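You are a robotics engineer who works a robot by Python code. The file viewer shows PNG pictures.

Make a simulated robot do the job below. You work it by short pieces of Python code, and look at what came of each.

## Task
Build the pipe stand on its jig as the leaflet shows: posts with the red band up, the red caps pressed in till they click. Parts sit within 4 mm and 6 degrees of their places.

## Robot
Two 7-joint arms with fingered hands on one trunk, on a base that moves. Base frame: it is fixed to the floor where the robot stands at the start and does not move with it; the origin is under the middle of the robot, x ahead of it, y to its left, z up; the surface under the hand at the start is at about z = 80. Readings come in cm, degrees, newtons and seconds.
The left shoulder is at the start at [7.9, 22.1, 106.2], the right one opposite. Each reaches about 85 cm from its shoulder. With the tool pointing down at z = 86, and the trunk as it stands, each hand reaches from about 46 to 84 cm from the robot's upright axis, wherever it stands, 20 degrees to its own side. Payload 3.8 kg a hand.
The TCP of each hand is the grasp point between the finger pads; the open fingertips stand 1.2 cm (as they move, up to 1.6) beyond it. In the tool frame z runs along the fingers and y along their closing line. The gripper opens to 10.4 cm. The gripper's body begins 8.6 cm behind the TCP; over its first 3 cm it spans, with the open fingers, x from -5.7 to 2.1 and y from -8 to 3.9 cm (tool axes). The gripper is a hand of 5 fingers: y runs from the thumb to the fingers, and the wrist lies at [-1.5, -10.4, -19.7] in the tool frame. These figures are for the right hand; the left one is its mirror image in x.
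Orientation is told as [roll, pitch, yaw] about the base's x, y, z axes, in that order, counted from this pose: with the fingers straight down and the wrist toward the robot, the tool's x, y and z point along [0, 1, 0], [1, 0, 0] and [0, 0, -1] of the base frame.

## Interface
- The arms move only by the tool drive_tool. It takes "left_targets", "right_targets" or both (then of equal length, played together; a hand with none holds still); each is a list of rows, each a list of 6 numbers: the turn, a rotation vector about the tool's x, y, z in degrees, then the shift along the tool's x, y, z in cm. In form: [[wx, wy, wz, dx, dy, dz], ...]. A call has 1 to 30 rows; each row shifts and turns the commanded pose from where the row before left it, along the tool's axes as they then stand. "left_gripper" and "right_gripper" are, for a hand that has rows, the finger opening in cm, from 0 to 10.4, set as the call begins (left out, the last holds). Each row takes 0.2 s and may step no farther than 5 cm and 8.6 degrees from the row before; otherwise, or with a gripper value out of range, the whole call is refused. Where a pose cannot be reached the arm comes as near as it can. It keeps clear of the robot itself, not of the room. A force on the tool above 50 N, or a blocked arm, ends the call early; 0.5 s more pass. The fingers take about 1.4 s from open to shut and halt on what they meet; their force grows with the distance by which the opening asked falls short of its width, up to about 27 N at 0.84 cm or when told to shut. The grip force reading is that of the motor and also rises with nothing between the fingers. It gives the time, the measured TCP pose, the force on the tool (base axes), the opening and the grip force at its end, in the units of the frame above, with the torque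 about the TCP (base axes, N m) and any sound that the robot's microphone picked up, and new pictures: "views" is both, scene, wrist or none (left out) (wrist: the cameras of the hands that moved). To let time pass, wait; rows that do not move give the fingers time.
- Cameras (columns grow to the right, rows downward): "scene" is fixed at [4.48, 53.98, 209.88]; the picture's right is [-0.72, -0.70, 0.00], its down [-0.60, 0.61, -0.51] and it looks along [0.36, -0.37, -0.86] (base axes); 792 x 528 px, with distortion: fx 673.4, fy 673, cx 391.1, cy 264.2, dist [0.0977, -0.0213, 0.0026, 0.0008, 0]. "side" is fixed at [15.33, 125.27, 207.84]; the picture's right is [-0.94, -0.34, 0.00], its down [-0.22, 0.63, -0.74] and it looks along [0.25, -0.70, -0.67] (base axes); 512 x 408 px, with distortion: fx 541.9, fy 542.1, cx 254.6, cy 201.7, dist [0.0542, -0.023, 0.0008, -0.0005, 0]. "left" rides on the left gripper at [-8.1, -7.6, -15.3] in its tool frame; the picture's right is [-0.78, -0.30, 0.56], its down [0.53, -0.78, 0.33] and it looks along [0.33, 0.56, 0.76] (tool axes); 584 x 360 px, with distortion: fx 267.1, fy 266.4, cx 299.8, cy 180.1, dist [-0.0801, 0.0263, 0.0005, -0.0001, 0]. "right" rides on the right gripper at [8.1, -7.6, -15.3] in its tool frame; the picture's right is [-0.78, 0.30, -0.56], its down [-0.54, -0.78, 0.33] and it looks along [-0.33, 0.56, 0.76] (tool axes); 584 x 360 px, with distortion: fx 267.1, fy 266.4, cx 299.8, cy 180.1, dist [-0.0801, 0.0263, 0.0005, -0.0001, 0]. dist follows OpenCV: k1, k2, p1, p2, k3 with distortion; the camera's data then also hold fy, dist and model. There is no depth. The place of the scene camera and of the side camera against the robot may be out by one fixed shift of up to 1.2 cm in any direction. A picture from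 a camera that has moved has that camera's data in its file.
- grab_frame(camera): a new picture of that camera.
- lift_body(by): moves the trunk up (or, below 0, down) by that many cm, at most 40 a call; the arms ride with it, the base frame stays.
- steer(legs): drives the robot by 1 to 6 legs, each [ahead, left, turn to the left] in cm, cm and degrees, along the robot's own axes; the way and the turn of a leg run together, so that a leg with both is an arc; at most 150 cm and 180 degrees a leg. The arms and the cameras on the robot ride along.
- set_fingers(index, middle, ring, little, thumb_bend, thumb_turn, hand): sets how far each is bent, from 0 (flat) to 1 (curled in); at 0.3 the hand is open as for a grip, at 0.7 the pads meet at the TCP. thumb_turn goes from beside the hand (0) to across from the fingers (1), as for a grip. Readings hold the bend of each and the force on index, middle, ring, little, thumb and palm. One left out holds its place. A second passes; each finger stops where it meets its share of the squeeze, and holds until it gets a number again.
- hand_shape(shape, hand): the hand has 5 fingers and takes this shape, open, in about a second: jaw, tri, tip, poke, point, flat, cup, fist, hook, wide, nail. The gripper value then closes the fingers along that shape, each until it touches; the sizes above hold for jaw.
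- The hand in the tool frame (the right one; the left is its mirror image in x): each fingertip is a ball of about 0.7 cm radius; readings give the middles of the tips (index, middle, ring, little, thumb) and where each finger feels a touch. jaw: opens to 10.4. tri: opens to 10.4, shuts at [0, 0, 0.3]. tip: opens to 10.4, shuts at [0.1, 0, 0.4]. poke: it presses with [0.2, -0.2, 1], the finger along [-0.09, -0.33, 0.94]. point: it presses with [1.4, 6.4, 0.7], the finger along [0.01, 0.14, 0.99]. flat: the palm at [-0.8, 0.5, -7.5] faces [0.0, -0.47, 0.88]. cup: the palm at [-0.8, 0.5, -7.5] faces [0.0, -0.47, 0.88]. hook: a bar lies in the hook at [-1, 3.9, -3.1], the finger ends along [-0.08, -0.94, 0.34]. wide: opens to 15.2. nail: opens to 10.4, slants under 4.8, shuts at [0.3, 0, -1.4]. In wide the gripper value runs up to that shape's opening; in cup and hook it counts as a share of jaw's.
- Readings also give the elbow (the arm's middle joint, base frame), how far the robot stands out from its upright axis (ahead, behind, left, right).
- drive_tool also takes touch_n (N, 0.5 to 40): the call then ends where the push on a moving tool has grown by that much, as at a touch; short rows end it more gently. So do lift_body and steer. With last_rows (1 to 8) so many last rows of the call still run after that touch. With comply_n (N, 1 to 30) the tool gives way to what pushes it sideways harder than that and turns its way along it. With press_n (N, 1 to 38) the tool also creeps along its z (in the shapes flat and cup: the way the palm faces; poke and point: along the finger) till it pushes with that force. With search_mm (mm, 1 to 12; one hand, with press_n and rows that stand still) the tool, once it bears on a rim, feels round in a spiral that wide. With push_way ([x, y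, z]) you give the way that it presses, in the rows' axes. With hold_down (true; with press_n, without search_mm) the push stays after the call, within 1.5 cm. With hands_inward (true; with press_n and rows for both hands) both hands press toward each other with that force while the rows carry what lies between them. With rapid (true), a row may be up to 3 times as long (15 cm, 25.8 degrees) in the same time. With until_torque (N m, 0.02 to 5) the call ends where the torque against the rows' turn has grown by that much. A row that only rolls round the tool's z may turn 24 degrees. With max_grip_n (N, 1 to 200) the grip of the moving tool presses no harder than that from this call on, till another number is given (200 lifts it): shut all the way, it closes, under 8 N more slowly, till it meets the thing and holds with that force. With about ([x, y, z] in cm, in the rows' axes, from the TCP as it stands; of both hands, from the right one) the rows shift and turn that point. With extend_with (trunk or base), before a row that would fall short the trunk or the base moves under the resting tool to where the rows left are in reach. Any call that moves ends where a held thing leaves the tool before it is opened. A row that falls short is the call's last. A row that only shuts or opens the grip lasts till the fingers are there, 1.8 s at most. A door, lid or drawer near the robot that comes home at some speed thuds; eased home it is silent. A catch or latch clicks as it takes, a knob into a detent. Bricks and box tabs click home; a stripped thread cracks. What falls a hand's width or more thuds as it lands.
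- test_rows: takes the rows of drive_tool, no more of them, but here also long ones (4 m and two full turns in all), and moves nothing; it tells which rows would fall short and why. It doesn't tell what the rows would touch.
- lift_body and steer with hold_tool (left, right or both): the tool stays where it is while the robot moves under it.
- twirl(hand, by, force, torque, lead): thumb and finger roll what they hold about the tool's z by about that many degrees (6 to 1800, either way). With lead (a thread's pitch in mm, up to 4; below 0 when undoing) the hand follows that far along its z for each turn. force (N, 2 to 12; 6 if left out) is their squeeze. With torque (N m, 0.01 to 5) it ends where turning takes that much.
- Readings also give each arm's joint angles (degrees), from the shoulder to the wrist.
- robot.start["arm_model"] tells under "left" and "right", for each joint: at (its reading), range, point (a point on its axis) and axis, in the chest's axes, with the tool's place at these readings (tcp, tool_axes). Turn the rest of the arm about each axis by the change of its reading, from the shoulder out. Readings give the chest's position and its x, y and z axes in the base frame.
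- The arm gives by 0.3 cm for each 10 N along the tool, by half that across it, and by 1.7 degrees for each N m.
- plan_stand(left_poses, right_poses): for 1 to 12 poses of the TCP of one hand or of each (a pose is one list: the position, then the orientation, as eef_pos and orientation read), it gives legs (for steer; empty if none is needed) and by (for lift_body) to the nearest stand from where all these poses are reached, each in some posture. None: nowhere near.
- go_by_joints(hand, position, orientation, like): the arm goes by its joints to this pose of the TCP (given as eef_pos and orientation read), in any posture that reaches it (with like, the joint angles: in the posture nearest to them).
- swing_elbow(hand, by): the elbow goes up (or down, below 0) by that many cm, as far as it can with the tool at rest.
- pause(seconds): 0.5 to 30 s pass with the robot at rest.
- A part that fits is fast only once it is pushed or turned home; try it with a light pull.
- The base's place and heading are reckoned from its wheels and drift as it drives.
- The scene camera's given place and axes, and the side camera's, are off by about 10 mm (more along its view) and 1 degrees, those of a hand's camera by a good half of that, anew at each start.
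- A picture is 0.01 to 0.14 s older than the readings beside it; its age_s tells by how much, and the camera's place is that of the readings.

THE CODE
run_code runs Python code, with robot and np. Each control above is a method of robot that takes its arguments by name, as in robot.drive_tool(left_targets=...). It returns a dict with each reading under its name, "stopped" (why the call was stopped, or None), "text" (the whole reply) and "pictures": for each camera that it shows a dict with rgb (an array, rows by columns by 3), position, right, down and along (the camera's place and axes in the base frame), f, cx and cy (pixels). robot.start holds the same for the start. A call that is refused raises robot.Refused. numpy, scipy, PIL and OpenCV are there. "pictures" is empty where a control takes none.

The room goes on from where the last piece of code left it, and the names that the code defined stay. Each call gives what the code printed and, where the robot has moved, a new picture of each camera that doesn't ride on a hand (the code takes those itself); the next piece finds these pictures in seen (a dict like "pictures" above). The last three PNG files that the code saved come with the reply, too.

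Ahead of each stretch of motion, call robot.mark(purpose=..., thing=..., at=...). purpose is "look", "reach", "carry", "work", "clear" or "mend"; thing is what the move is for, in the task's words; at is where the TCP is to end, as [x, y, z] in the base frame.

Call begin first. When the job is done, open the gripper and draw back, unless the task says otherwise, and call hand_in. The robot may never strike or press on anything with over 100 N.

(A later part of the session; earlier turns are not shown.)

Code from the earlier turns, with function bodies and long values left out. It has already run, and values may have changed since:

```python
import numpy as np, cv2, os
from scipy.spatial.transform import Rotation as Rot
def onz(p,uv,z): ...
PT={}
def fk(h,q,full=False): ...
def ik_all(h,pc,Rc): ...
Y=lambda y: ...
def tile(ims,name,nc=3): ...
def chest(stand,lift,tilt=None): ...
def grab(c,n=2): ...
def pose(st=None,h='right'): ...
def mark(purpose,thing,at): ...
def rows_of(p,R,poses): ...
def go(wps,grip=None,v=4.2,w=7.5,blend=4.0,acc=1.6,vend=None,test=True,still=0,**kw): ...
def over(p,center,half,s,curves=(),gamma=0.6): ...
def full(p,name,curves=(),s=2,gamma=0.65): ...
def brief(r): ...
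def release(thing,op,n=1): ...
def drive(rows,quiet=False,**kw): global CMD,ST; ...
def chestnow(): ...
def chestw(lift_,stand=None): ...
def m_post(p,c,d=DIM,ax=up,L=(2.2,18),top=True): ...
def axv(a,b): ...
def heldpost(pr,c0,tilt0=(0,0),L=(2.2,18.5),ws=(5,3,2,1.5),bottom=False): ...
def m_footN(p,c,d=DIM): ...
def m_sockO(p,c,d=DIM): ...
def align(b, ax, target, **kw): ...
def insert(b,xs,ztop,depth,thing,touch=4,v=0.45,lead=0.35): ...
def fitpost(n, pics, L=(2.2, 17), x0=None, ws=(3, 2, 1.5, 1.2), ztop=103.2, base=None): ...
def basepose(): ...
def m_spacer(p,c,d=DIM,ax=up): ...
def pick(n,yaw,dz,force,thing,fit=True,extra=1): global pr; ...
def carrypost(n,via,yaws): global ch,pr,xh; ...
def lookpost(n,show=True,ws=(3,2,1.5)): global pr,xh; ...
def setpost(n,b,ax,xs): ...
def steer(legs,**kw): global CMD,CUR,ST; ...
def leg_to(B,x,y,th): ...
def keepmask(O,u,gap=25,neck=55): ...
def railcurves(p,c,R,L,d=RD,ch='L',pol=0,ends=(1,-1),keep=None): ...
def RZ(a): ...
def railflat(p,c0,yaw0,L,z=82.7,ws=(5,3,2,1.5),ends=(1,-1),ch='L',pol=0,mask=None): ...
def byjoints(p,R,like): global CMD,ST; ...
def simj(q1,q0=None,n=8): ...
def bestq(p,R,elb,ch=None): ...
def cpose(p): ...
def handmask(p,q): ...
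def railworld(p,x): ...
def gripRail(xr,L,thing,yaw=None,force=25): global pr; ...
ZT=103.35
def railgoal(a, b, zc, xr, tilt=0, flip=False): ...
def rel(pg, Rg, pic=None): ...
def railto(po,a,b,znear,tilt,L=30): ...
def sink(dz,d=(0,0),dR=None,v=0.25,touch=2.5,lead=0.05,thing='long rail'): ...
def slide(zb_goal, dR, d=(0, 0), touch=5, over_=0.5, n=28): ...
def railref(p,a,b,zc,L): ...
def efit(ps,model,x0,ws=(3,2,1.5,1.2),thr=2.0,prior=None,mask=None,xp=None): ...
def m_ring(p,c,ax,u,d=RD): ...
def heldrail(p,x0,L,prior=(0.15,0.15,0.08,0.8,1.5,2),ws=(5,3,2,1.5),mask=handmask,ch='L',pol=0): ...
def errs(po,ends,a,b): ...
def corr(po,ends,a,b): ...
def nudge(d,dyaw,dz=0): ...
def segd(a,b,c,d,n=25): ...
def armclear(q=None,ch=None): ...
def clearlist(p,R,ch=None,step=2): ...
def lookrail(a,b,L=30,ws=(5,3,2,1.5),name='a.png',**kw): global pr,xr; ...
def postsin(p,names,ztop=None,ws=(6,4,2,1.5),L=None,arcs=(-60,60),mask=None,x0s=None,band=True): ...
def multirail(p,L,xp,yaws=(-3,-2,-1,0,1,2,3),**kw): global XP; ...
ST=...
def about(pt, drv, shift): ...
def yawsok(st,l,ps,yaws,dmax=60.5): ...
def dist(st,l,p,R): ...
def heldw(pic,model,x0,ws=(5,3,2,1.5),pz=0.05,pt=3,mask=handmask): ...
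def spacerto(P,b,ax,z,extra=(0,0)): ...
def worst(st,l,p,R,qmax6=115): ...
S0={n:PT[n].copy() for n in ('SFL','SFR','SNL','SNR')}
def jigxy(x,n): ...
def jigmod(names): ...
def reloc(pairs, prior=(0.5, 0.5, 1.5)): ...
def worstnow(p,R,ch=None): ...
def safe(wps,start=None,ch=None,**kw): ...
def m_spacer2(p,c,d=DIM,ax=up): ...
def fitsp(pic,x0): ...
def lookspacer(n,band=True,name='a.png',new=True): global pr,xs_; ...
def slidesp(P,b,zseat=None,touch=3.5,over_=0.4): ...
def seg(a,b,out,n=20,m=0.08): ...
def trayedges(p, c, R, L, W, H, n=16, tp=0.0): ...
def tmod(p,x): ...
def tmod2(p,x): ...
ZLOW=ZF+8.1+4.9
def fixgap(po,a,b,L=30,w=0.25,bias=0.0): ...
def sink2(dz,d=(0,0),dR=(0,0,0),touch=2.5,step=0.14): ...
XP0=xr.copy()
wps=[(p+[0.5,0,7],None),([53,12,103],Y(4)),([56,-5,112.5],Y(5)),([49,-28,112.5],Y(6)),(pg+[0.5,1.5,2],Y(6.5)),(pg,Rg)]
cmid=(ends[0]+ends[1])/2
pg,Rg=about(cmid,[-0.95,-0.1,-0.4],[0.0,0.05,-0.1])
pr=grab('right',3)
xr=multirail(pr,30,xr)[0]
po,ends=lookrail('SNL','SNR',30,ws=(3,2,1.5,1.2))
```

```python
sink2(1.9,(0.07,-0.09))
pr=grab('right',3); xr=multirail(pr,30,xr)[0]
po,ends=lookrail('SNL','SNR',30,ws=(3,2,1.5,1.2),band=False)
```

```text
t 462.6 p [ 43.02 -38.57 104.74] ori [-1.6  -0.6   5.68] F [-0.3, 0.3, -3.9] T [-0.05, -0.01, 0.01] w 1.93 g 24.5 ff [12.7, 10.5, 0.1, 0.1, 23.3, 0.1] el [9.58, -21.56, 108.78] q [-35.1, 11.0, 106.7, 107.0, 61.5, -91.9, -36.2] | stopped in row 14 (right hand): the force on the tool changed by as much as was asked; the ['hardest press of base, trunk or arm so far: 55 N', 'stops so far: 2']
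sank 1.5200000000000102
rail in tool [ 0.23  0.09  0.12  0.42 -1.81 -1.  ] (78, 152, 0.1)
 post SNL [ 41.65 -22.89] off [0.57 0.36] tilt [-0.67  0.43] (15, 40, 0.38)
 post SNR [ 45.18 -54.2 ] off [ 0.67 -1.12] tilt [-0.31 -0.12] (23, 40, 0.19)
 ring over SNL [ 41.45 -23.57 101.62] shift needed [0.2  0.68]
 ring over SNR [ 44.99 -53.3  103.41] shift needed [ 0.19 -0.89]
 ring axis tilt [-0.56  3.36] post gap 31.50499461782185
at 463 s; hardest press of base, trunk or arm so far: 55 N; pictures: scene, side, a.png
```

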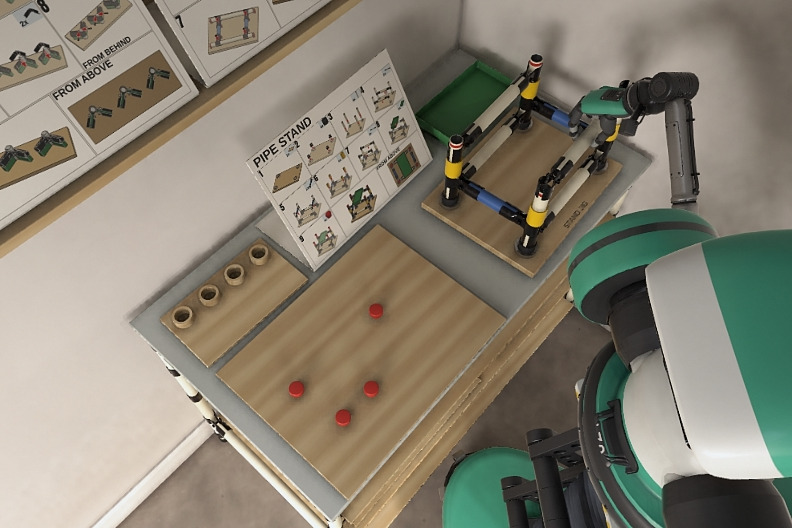

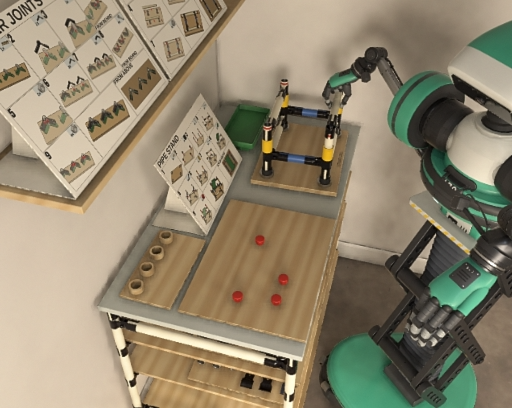

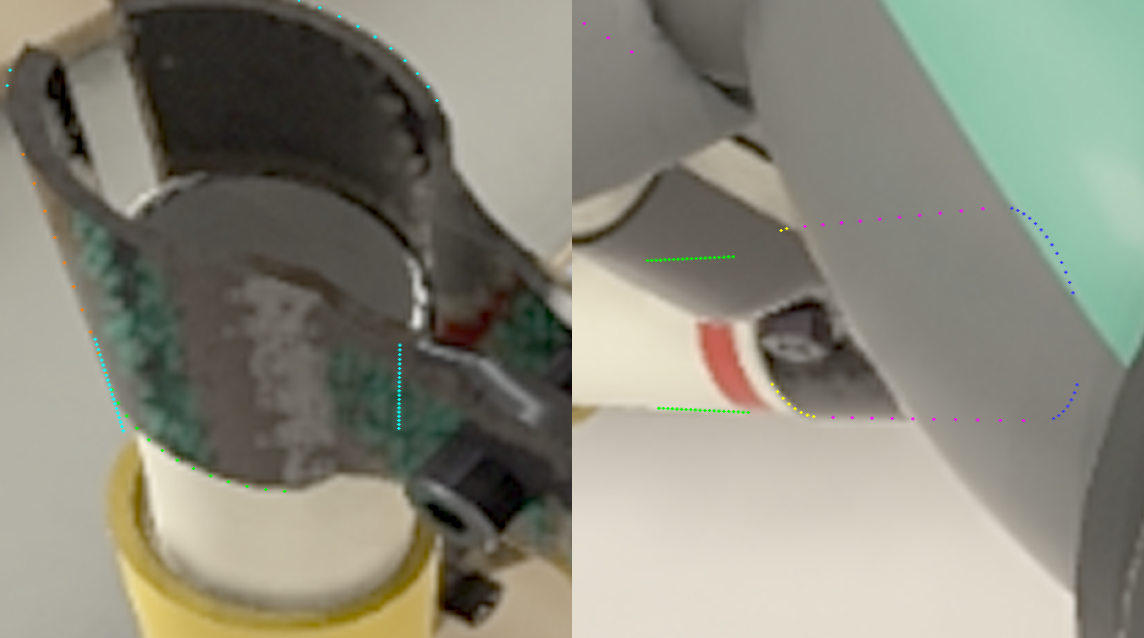

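```python
po2,cvp=postsin(pr,('SNR',),band=True,ws=(4,3,2,1.5),x0s={'SNR':[44.7,-53.0,0,0]})
print('far ring',ends[1],'need',po2['SNR'][:2]-ends[1][:2])
ps=grab('scene',4); pd=grab('side',4)
tile([over(pr,ends[1],(40,36),9,cvp,gamma=0.55),over(ps,ends[1],(24,21.6),15,gamma=0.55),over(pd,ends[1],(20,18),18,gamma=0.55)],'a.png')
print(ST['right_ft_torque'],ST['right_fingertips'])
```

```text
post SNR [ 44.75 -53.09] off [ 0.25 -0.02] tilt [0.25 0.28] (39, 76, 0.17)
far ring [ 44.99 -53.3  103.41] need [-0.23  0.21]
[-0.05, -0.01, 0.01] [[0.89, 1.68, 0.37], [-0.93, 1.74, 0.36], [-2.47, -0.4, -6.49], [-3.68, -0.57, -7.09], [0.0, -1.73, 0.21]]
at 463 s; hardest press of base, trunk or arm so far: 55 N; pictures: none, as the robot has not moved
```

View /tmp/a.png

```text
The path /tmp/a.png does not exist. Please provide a valid path.
```

```python
tile([over(pr,ends[1],(40,36),8,cvp,gamma=0.55),over(ps,ends[1],(24,21.6),13.334,gamma=0.55),over(pd,ends[1],(20,18),16,gamma=0.55)],'c.png')
import os; print(os.getcwd(), os.listdir('.'))
```

```text
/workdir/runs/start0 ['now.json', '.link', '.new', 'a.png', '.mark', 'c.png', '.shown', 'printed.txt', 'pics', 'b.png']
at 463 s; hardest press of base, trunk or arm so far: 55 N; pictures: c.png
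```

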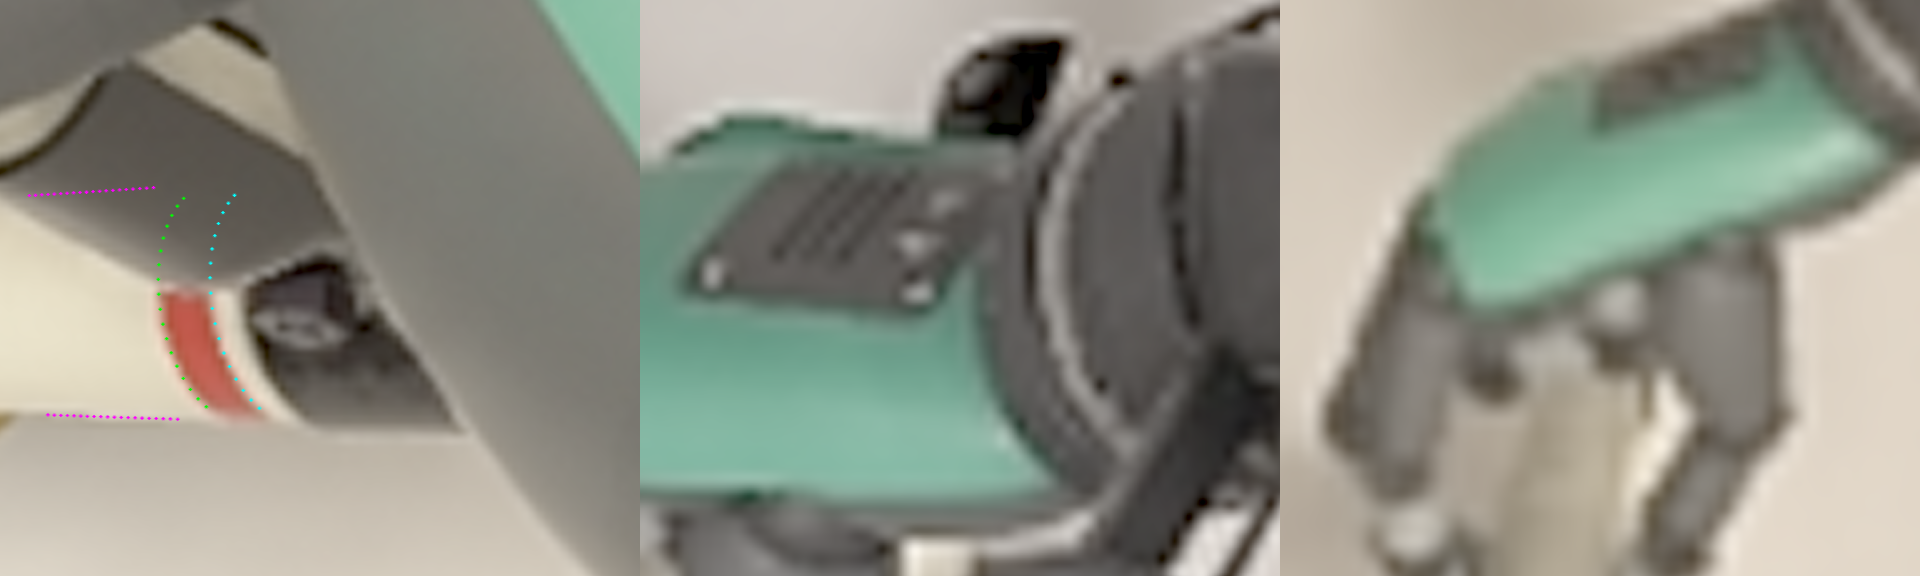

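```python
p,R=pose(); mark('mend','long rail',p+[-0.12,0.22,-0.1])
poses=[(p+np.array([-0.13,0.24,-0.1])*f,R) for f in (0.25,0.5,0.75,1,1)]
drive(rows_of(p,R,poses),touch_n=5)
pr=grab('right',3)
best=None
for pit in (-2,-0.5,1):
    x0=xr.copy(); x0[4]=pit; r=multirail(pr,30,x0,yaws=(-2,-1,0,1)); sc=r[2][0]/(1+3*r[2][2])
    if best is None or sc>best[0]: best=(sc,r[0])
xr=best[1]; XP=xr.copy()
po,ends=lookrail('SNL','SNR',30,ws=(3,2,1.5,1.2),band=True)
```

```text
t 463.8 p [ 42.97 -38.33 104.59] ori [-1.6  -0.7   5.78] F [0.4, 0.9, -3.0] T [-0.04, 0.0, 0.1] w 1.97 g 24.9 ff [12.5, 10.7, 0.1, 0.0, 22.9, 0.1] el [9.28, -21.53, 108.6] q [-35.0, 10.6, 106.7, 107.5, 61.5, -91.9, -36.2] |  ['hardest press of base, trunk or arm so far: 55 N', 'stops so far: 2']
   meas-cmd [ 0.08  0.01 -0.05  0.01 -0.1   0.1 ]
rail in tool [ 0.15  0.1   0.09  0.5  -1.92 -0.5 ] (74, 150, 0.1)
 post SNL [ 41.28 -23.34] off [ 0.2  -0.09] tilt [-0.29  0.09] (21, 76, 0.31)
 post SNR [ 44.44 -52.75] off [-0.07  0.32] tilt [0.14 0.19] (39, 76, 0.1)
 ring over SNL [ 41.34 -23.42 101.44] shift needed [-0.06  0.08]
 ring over SNR [ 44.67 -53.18 103.26] shift needed [-0.23  0.43]
 ring axis tilt [-0.58  3.43] post gap 29.580344891360244
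at 464 s; hardest press of base, trunk or arm so far: 55 N; pictures: scene, side, a.png
```

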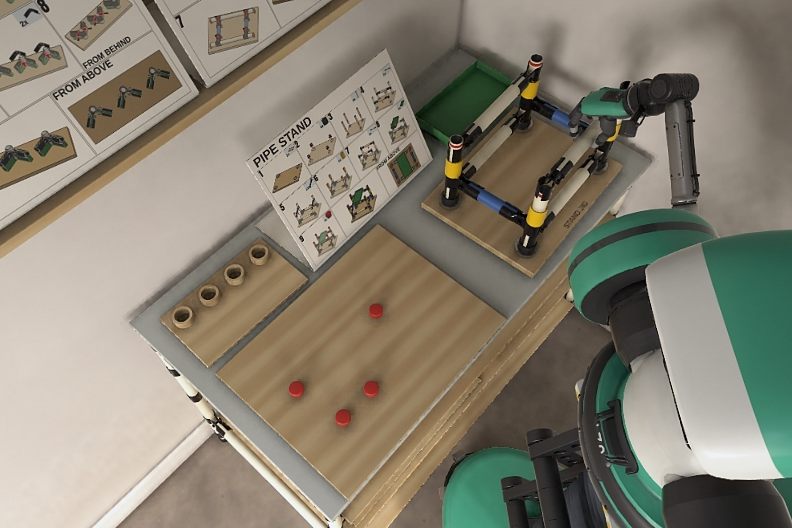

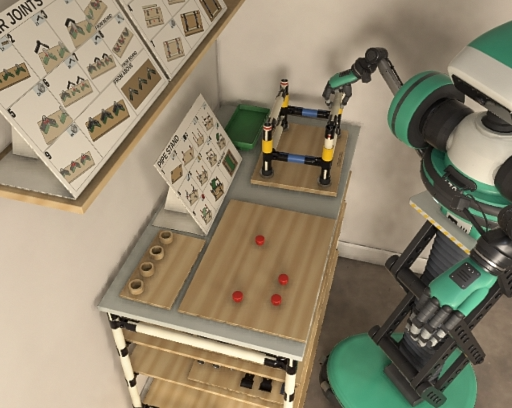

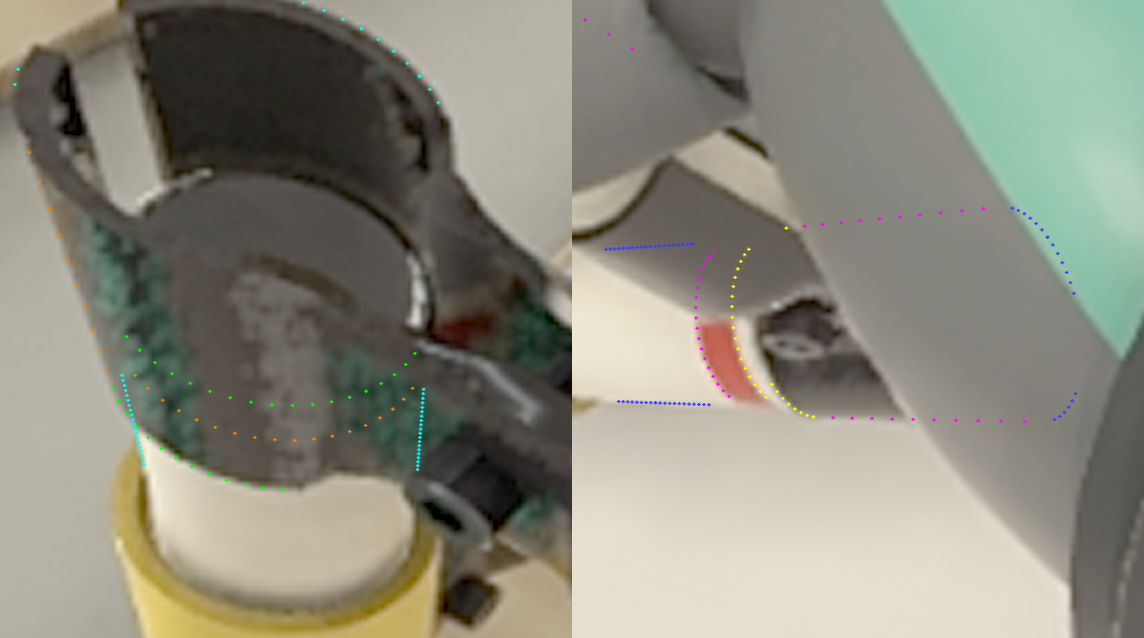

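```python
p,R=pose(); D=Rot.from_rotvec([-2.1,-0.22,0],degrees=True)
u=np.r_[PT['SNL'][:2]-PT['SNR'][:2],0]; u/=np.linalg.norm(u)
mark('mend','long rail',p+[0,0,0.65]+u*0.35)
poses=[(p+np.array([0,0,0.65])*f,Rot.from_rotvec(D.as_rotvec()*f).as_matrix()@R) for f in (0.15,0.4,0.65,0.85,1)]
poses+=[(poses[-1][0]+u*s,poses[-1][1]) for s in (0.08,0.2,0.3,0.35)]
drive(rows_of(p,R,poses),touch_n=7)
def refit(L=30,pits=(-2,-0.5,1)):
    global xr,XP,pr
    pr=grab('right',3); best=None
    for pit in pits:
        x0=xr.copy(); x0[4]=pit; r=multirail(pr,L,x0,yaws=(-2,-1,0,1)); sc=r[2][0]/(1+3*r[2][2])
        if best is None or sc>best[0]: best=(sc,r[0])
    xr=best[1]; XP=xr.copy()
refit()
po,ends=lookrail('SNL','SNR',30,ws=(3,2,1.5,1.2),band=True)
```

```text
t 466.0 p [ 42.93 -38.14 105.45] ori [-3.2  -0.8   5.98] F [-0.2, -0.5, -4.6] T [-0.01, 0.0, 0.08] w 1.96 g 24.3 ff [12.5, 10.8, 0.1, 0.0, 23.0, 0.0] el [9.02, -21.46, 108.99] q [-35.1, 10.0, 106.7, 109.7, 61.0, -91.9, -35.7] |  ['hardest press of base, trunk or arm so far: 55 N', 'stops so far: 2']
   meas-cmd [ 0.08 -0.15  0.16  0.52 -0.16  0.28]
rail in tool [ 0.22  0.08  0.1   0.29 -0.06 -0.48] (78, 152, 0.12)
 post SNL [ 41.04 -23.47] off [-0.04 -0.22] tilt [-0.13  0.22] (32, 76, 0.14)
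 post SNR [ 44.75 -53.14] off [ 0.24 -0.06] tilt [0.33 0.31] (38, 76, 0.1)
 ring over SNL [ 41.38 -23.05 102.41] shift needed [-0.34 -0.42]
 ring over SNR [ 44.69 -52.82 104.11] shift needed [ 0.07 -0.32]
 ring axis tilt [-0.89  3.18] post gap 29.89774563700647
at 466 s; hardest press of base, trunk or arm so far: 55 N; pictures: scene, side, a.png
```

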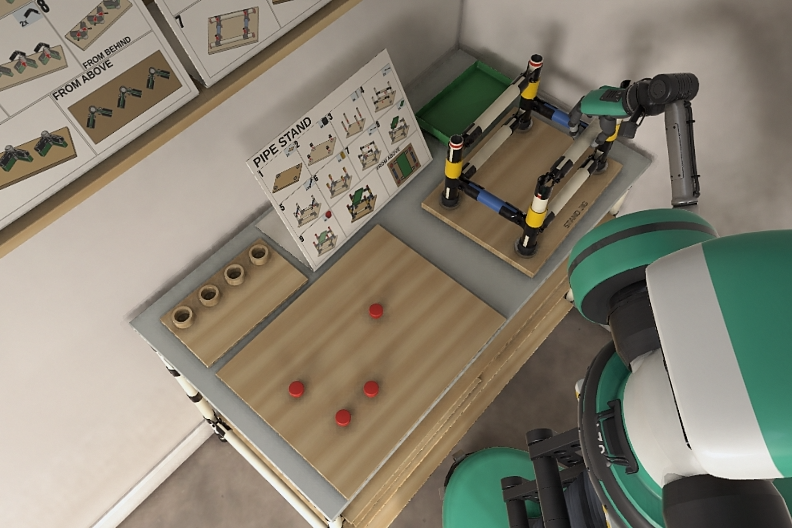

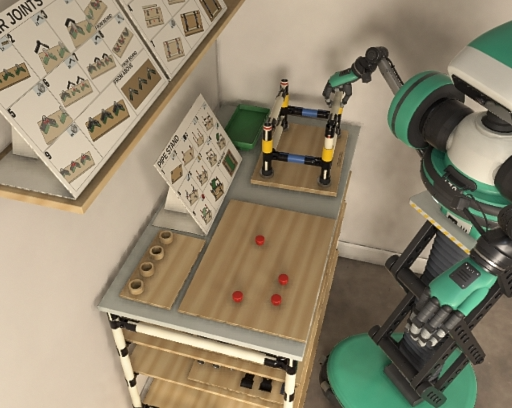

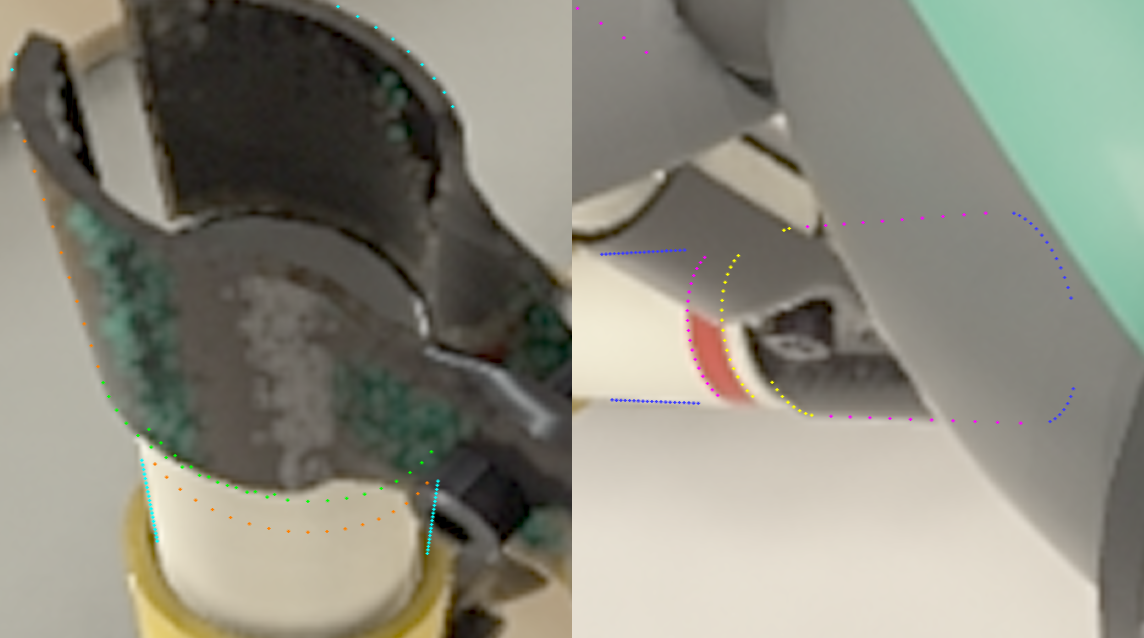

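```python
p,R=pose(); piv=ends[0]+[0,0,0.9]
mark('carry','long rail',np.r_[p[:2],100.0])
poses=[]
for k,f in enumerate(np.linspace(0.1,1,11)):
    poses.append(about(piv,np.array([2.7,0.28+0.3,0])*f,-u*0.15*min(1,(k+1)/2)+np.array([0.02,0,-0.25*f])))
drive(rows_of(p,R,poses),touch_n=3)
refit()
po,ends=lookrail('SNL','SNR',30,ws=(3,2,1.5,1.2),band=True)
```

```text
t 468.7 p [ 42.97 -38.18 104.31] ori [-0.9  -0.1   5.98] F [-0.3, -1.1, -4.4] T [-0.05, -0.01, -0.01] w 1.94 g 25.0 ff [12.5, 11.2, 0.1, 0.0, 23.5, 0.0] el [9.29, -21.72, 108.66] q [-35.0, 10.6, 106.3, 107.0, 61.7, -92.0, -36.0] |  ['hardest press of base, trunk or arm so far: 55 N', 'stops so far: 2']
   meas-cmd [ 0.07  0.05 -0.01  0.05  0.21  0.31]
rail in tool [ 0.24  0.08  0.09  0.36  0.27 -0.69] (79, 152, 0.17)
 post SNL [ 40.95 -23.6 ] off [-0.13 -0.35] tilt [-0.19  0.06] (26, 76, 0.18)
 post SNR [ 44.46 -52.18] off [-0.05  0.9 ] tilt [-0.01 -0.  ] (23, 76, 0.11)
 ring over SNL [ 41.37 -23.02 101.96] shift needed [-0.41 -0.57]
 ring over SNR [ 44.83 -52.82 102.26] shift needed [-0.37  0.64]
 ring axis tilt [-0.01  0.58] post gap 28.79745338274623
at 469 s; hardest press of base, trunk or arm so far: 55 N; pictures: scene, side, a.png
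```

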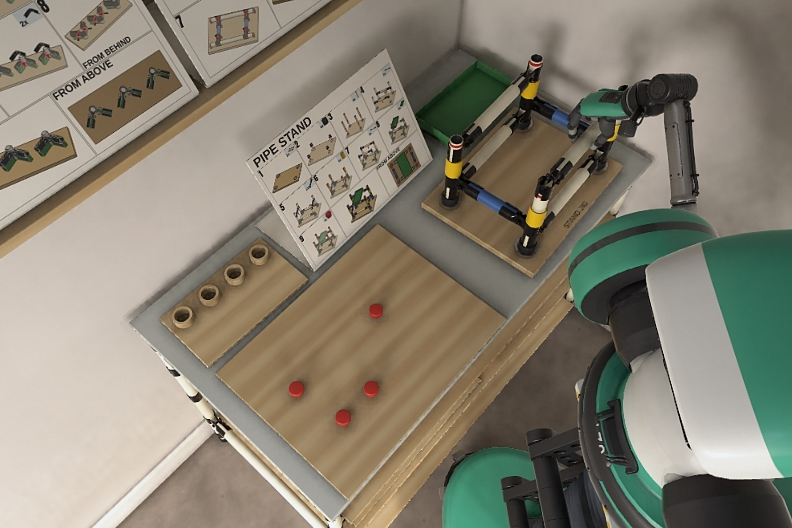

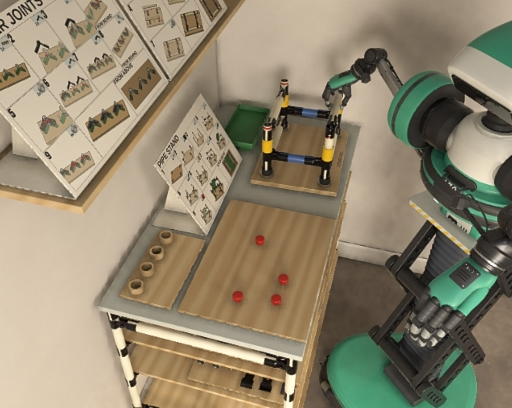

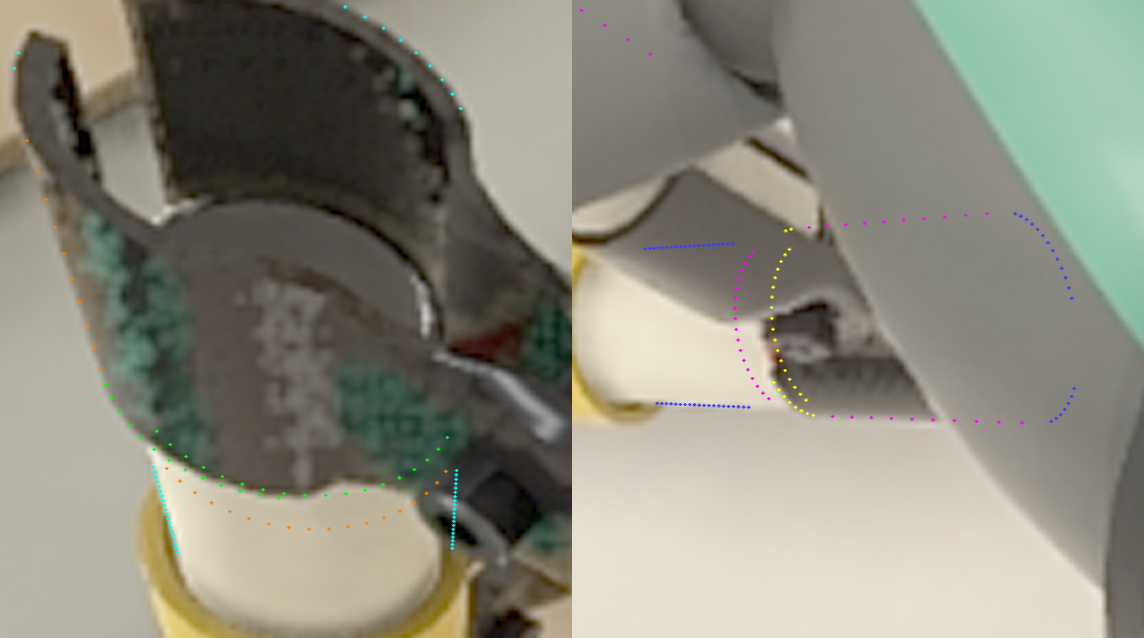

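```python
slide(ZLOW,[0.55,0.0,0],(0.0,-0.12),over_=0.6,n=13)
pr=grab('right',2); full(pr,'a.png'); print(armclear())
```

```text
t 472.0 p [ 42.94 -38.34  99.9 ] ori [-0.2  -0.2   5.98] F [-0.6, -1.1, -3.1] T [-0.02, 0.01, -0.02] w 2.01 g 24.7 ff [12.7, 11.5, 0.0, 0.0, 23.6, 0.1] el [9.11, -20.1, 107.53] q [-32.9, 8.0, 103.3, 103.8, 60.2, -87.4, -40.1] | stopped in row 13 (right hand): the force on the tool changed by as much as was asked; the ['hardest press of base, trunk or arm so far: 55 N', 'stops so far: 2']
underside now 97.7000668245331
[31.86 30.65 17.83 16.26]
at 472 s; hardest press of base, trunk or arm so far: 55 N; pictures: scene, side, a.png
```

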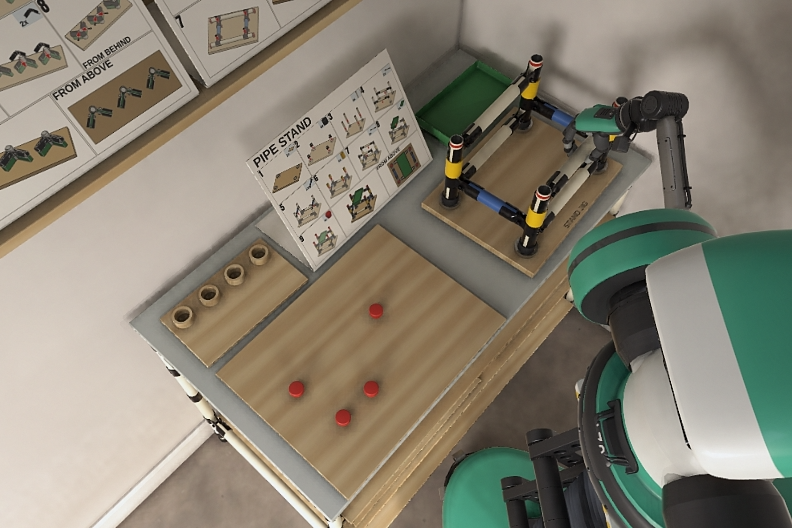

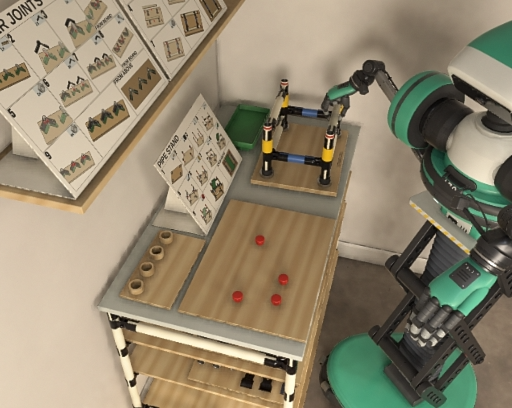

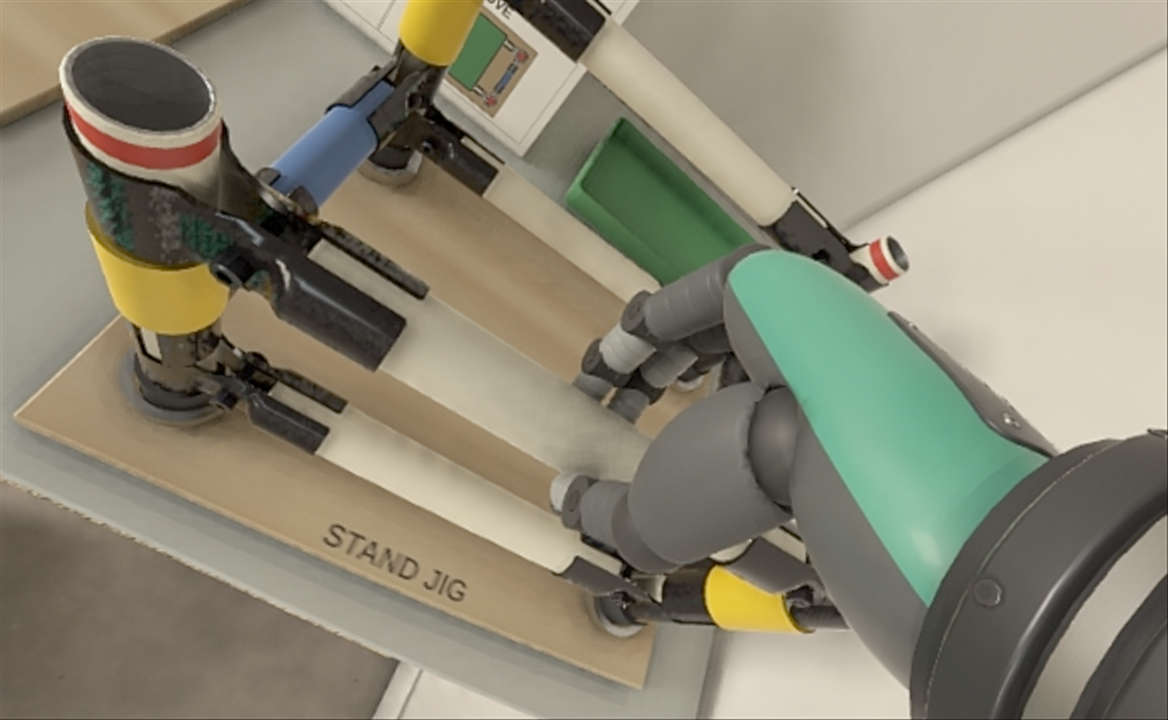

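```python
p=release('long rail',4.6,2)
ps=grab('scene',4); pd=grab('side',4)
print(ST['stands out'],ST['left_eef_pos'],ST['left_elbow'])
B=basepose()
cv=[np.array([[x,-63.5,0] for x in range(-60,92,4)]),np.array([[B[0]+33*np.cos(a),B[1]+33*np.sin(a),0] for a in np.arange(0,6.28,0.1)]),np.array([[-0.5+33*np.cos(a),-24+33*np.sin(a),0] for a in np.arange(0,6.28,0.1)]),np.array([[32.3-0.063*y,y,80] for y in range(-60,50,4)])]
full(ps,'a.png',cv,s=2); full(pd,'b.png',cv,s=3)
```

```text
[47.8, 36.2, 55.4, 71.9] [5.86, 57.71, 125.21] [-27.43, 53.02, 123.73]
at 474 s; hardest press of base, trunk or arm so far: 55 N; pictures: scene, side, a.png, b.png
```

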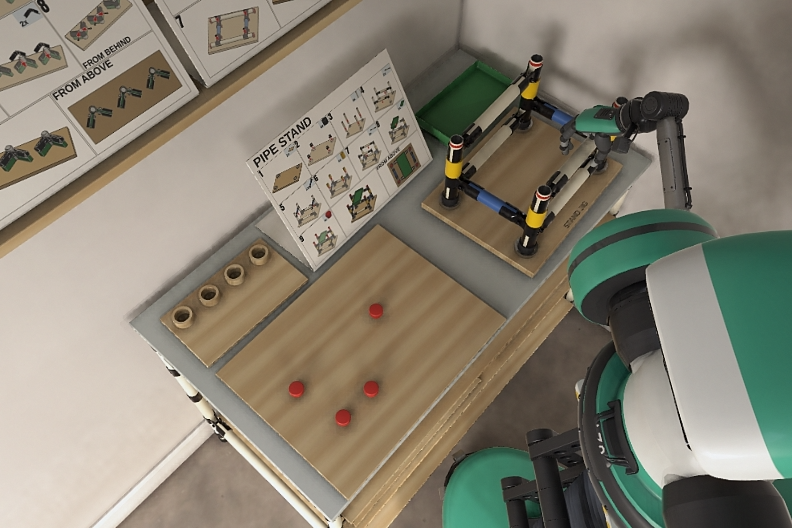

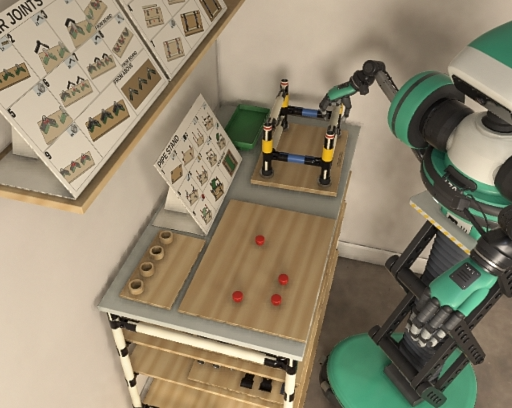

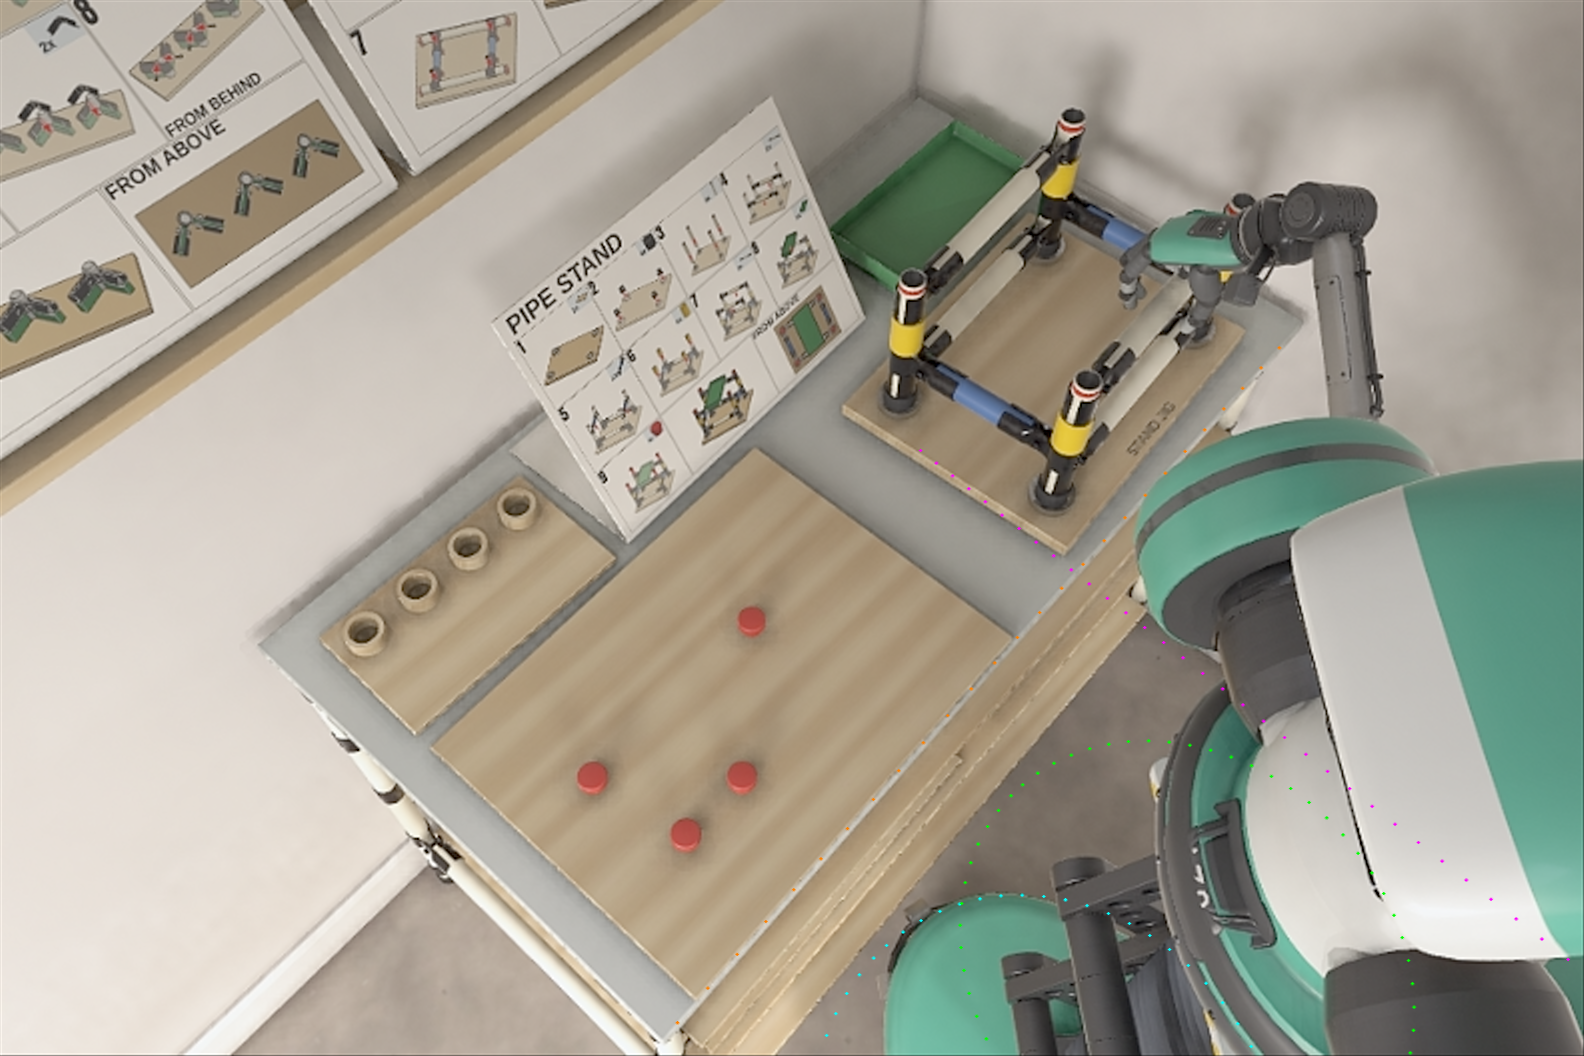

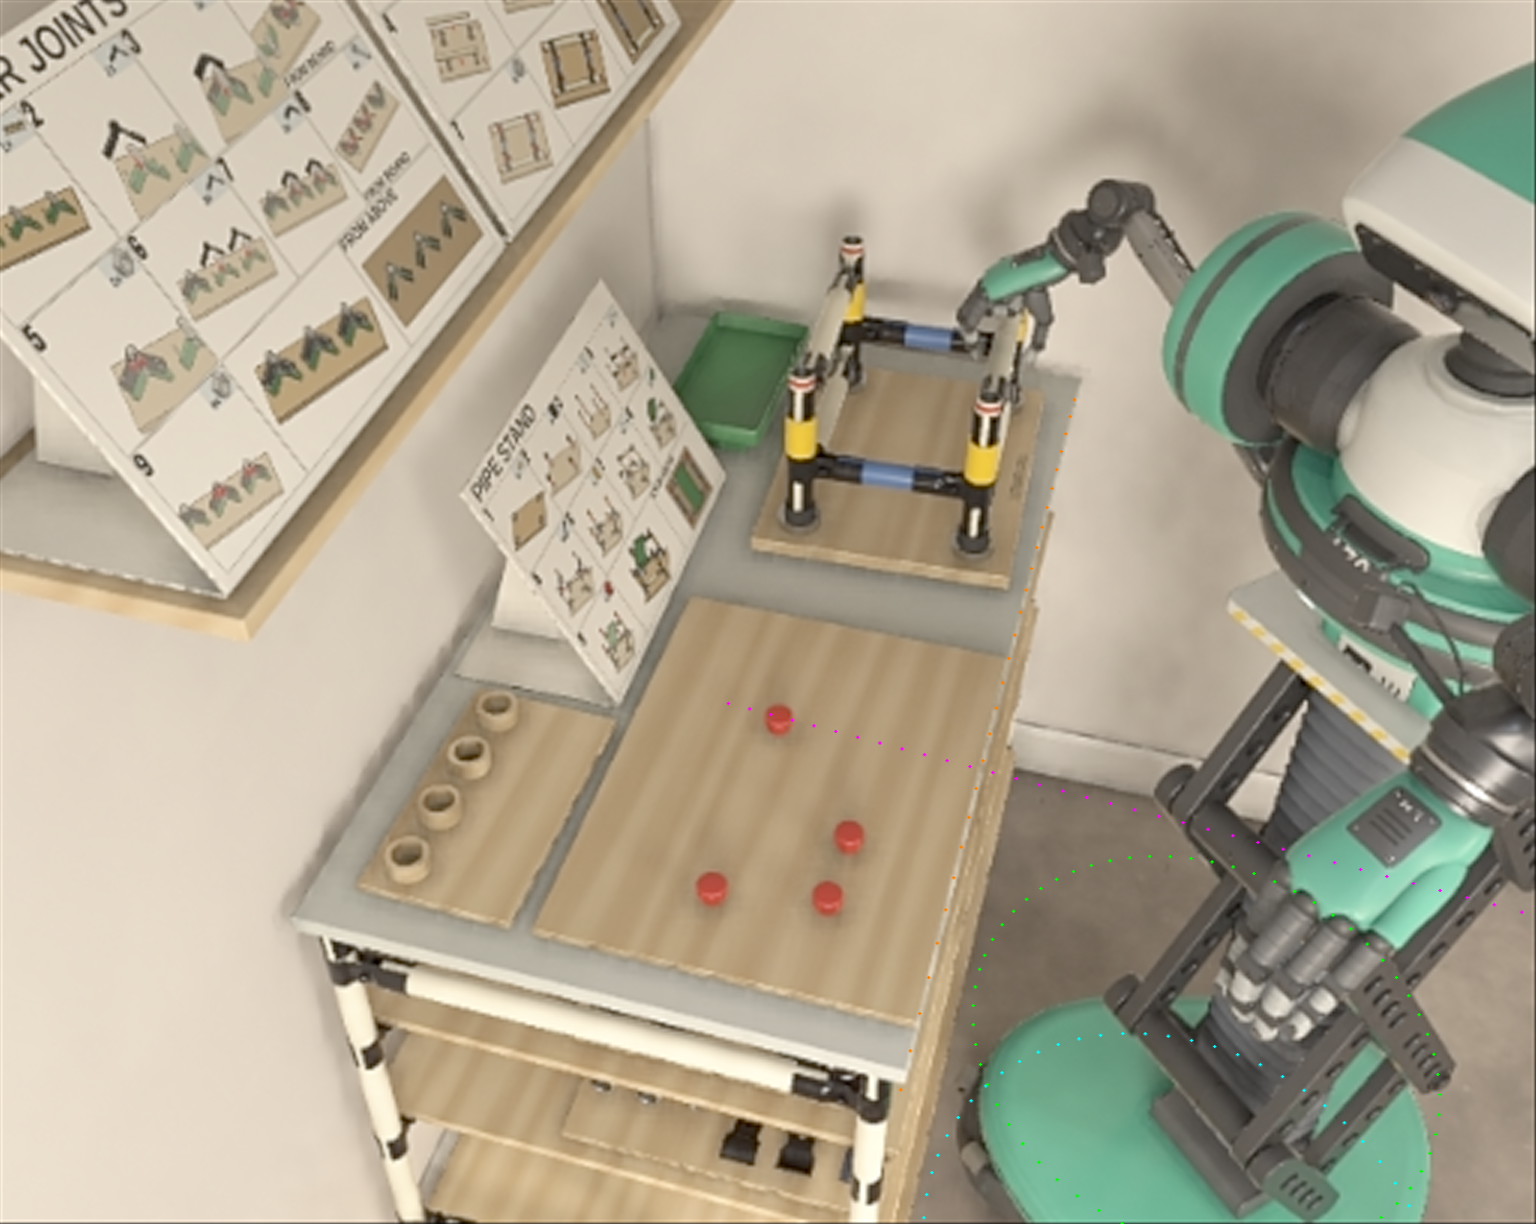

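```python
print([np.round(onz(pd,np.array(uv)/3,0),1) for uv in [(1020,768),(1150,793)]],[np.round(onz(ps,np.array(uv)/2,80),1) for uv in [(918,93),(1303,320),(258,645)]])
ZR=99.75
def Rtray(beta,roll=0,yaw=3.6):
    Rz=RZ(yaw); return Rz@Rot.from_rotvec([0,beta,0],degrees=True).as_matrix()@Rot.from_rotvec([-roll,0,0],degrees=True).as_matrix()@Y(0)
print(Rtray(5,6)@np.array([-1.5,-10.4,-19.7]),Rtray(0,0)@np.array([-1.5,-10.4,-19.7]))
def fullclear(q,ch):
    Rc,tc=ch; p,R,pts,_=fk('right',q,True); P=pts@Rc.T+tc
    S={n:np.r_[PT[n][:2],ZR] for n in S0}; obs=[(S['SFL'],S['SFR'],1.55),(S['SNL'],S['SNR'],1.55)]+[(S[n]-[0,0,15],S[n]+[0,0,3.4],1.6) for n in S]
    fa=min(segd(P[4],P[5],a,b)-r-2.6 for a,b,r in obs); wr=min(segd(P[5],P[5],a,b)-r-4.2 for a,b,r in obs); el=min(segd(P[3],P[3],a,b)-r-7.5 for a,b,r in obs)
    wall=min(P[3][1]-7.5-(-65+0.063*(P[3][0]-30)),P[5][1]-5-(-65+0.063*(P[5][0]-30)))
    return np.array([fa,wr,el,wall])
def allclear(ch,p,R,show=False):
    Rc,tc=ch; r=ik_all('right',Rc.T@(np.array(p)-tc),Rc.T@R)
    if r is None: return 'unreach'
    Q,el,mg,d=r; ok=np.where((mg>-1)&(Q[:,5]<0)&(Q[:,1]<110))[0]
    if not len(ok): return 'nopost %.0f'%d
    C=np.array([fullclear(Q[i],ch) for i in ok[::2]])
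    if show:
        for i,c in zip(ok[::2],C): print('   ',np.round(Q[i]).astype(int),np.round(el[i]@Rc.T+tc).astype(int),np.round(c,1))
    return 'd%.1f n%d min%s max%.1f'%(d,len(ok),np.round(C.min(0),1),C[:,0].max())
TG=np.array([79.5,-43.0,82.0])
for st in [(-0.8,-24,45),(-0.8,-24,55),(-0.8,-24,65),(-0.8,-24,75),(-1.2,-18,60),(-0.6,-28,55)]:
    for l in (18,22,26):
        print(st,l,allclear(chest(st,l),TG,Rtray(5,6)))
```

```text
[array([ 35.8, -66. ,   0. ]), array([ 14.1, -68. ,   0. ])] [array([ 96.6, -62.1,  80. ]), array([ 36.5, -65.5,  80. ]), array([88.9, 49.7, 80. ])]
[-8.66  0.02 20.58] [-10.29  -2.15  19.7 ]
(-0.8, -24, 45) 18 d59.4 n49 min[-1.1  1.2 -1.   7.1] max2.2
(-0.8, -24, 45) 22 d61.8 n50 min[ 0.2  1.2  5.  11.9] max2.0
(-0.8, -24, 45) 26 unreach
(-0.8, -24, 55) 18 d57.8 n48 min[-1.5  1.2 -3.   6.5] max2.5
(-0.8, -24, 55) 22 d60.0 n49 min[-0.5  1.2  1.5  9.2] max2.3
(-0.8, -24, 55) 26 d61.9 n47 min[ 0.7  1.2  7.4 14. ] max2.2
(-0.8, -24, 65) 18 d56.9 n58 min[-1.7  1.2 -4.2  7.6] max2.6
(-0.8, -24, 65) 22 d58.9 n50 min[-0.8  1.2  0.   9.5] max2.5
(-0.8, -24, 65) 26 d60.9 n46 min[ 0.2  1.2  4.9 12.8] max2.5
(-0.8, -24, 75) 18 d56.9 n57 min[-1.7  1.2 -4.7  9.8] max2.7
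(-0.8, -24, 75) 22 d58.7 n41 min[-0.8  1.2 -0.6 11.3] max2.6
(-0.8, -24, 75) 26 d60.7 n49 min[ 0.2  1.2  4.4 14.4] max2.6
(-1.2, -18, 60) 18 d58.9 n48 min[-1.2  1.2 -2.7 12.4] max2.4
(-1.2, -18, 60) 22 d60.9 n47 min[-0.2  1.2  2.6 14.4] max2.2
(-1.2, -18, 60) 26 unreach
(-0.6, -28, 55) 18 d57.2 n48 min[-1.6  1.2 -3.   3.5] max2.4
(-0.6, -28, 55) 22 d59.4 n49 min[-0.6  1.2  1.1  6.1] max2.4
(-0.6, -28, 55) 26 d61.4 n49 min[ 0.4  1.2  6.1 10.1] max2.3
at 474 s; hardest press of base, trunk or arm so far: 55 N; pictures: none, as the robot has not moved
```

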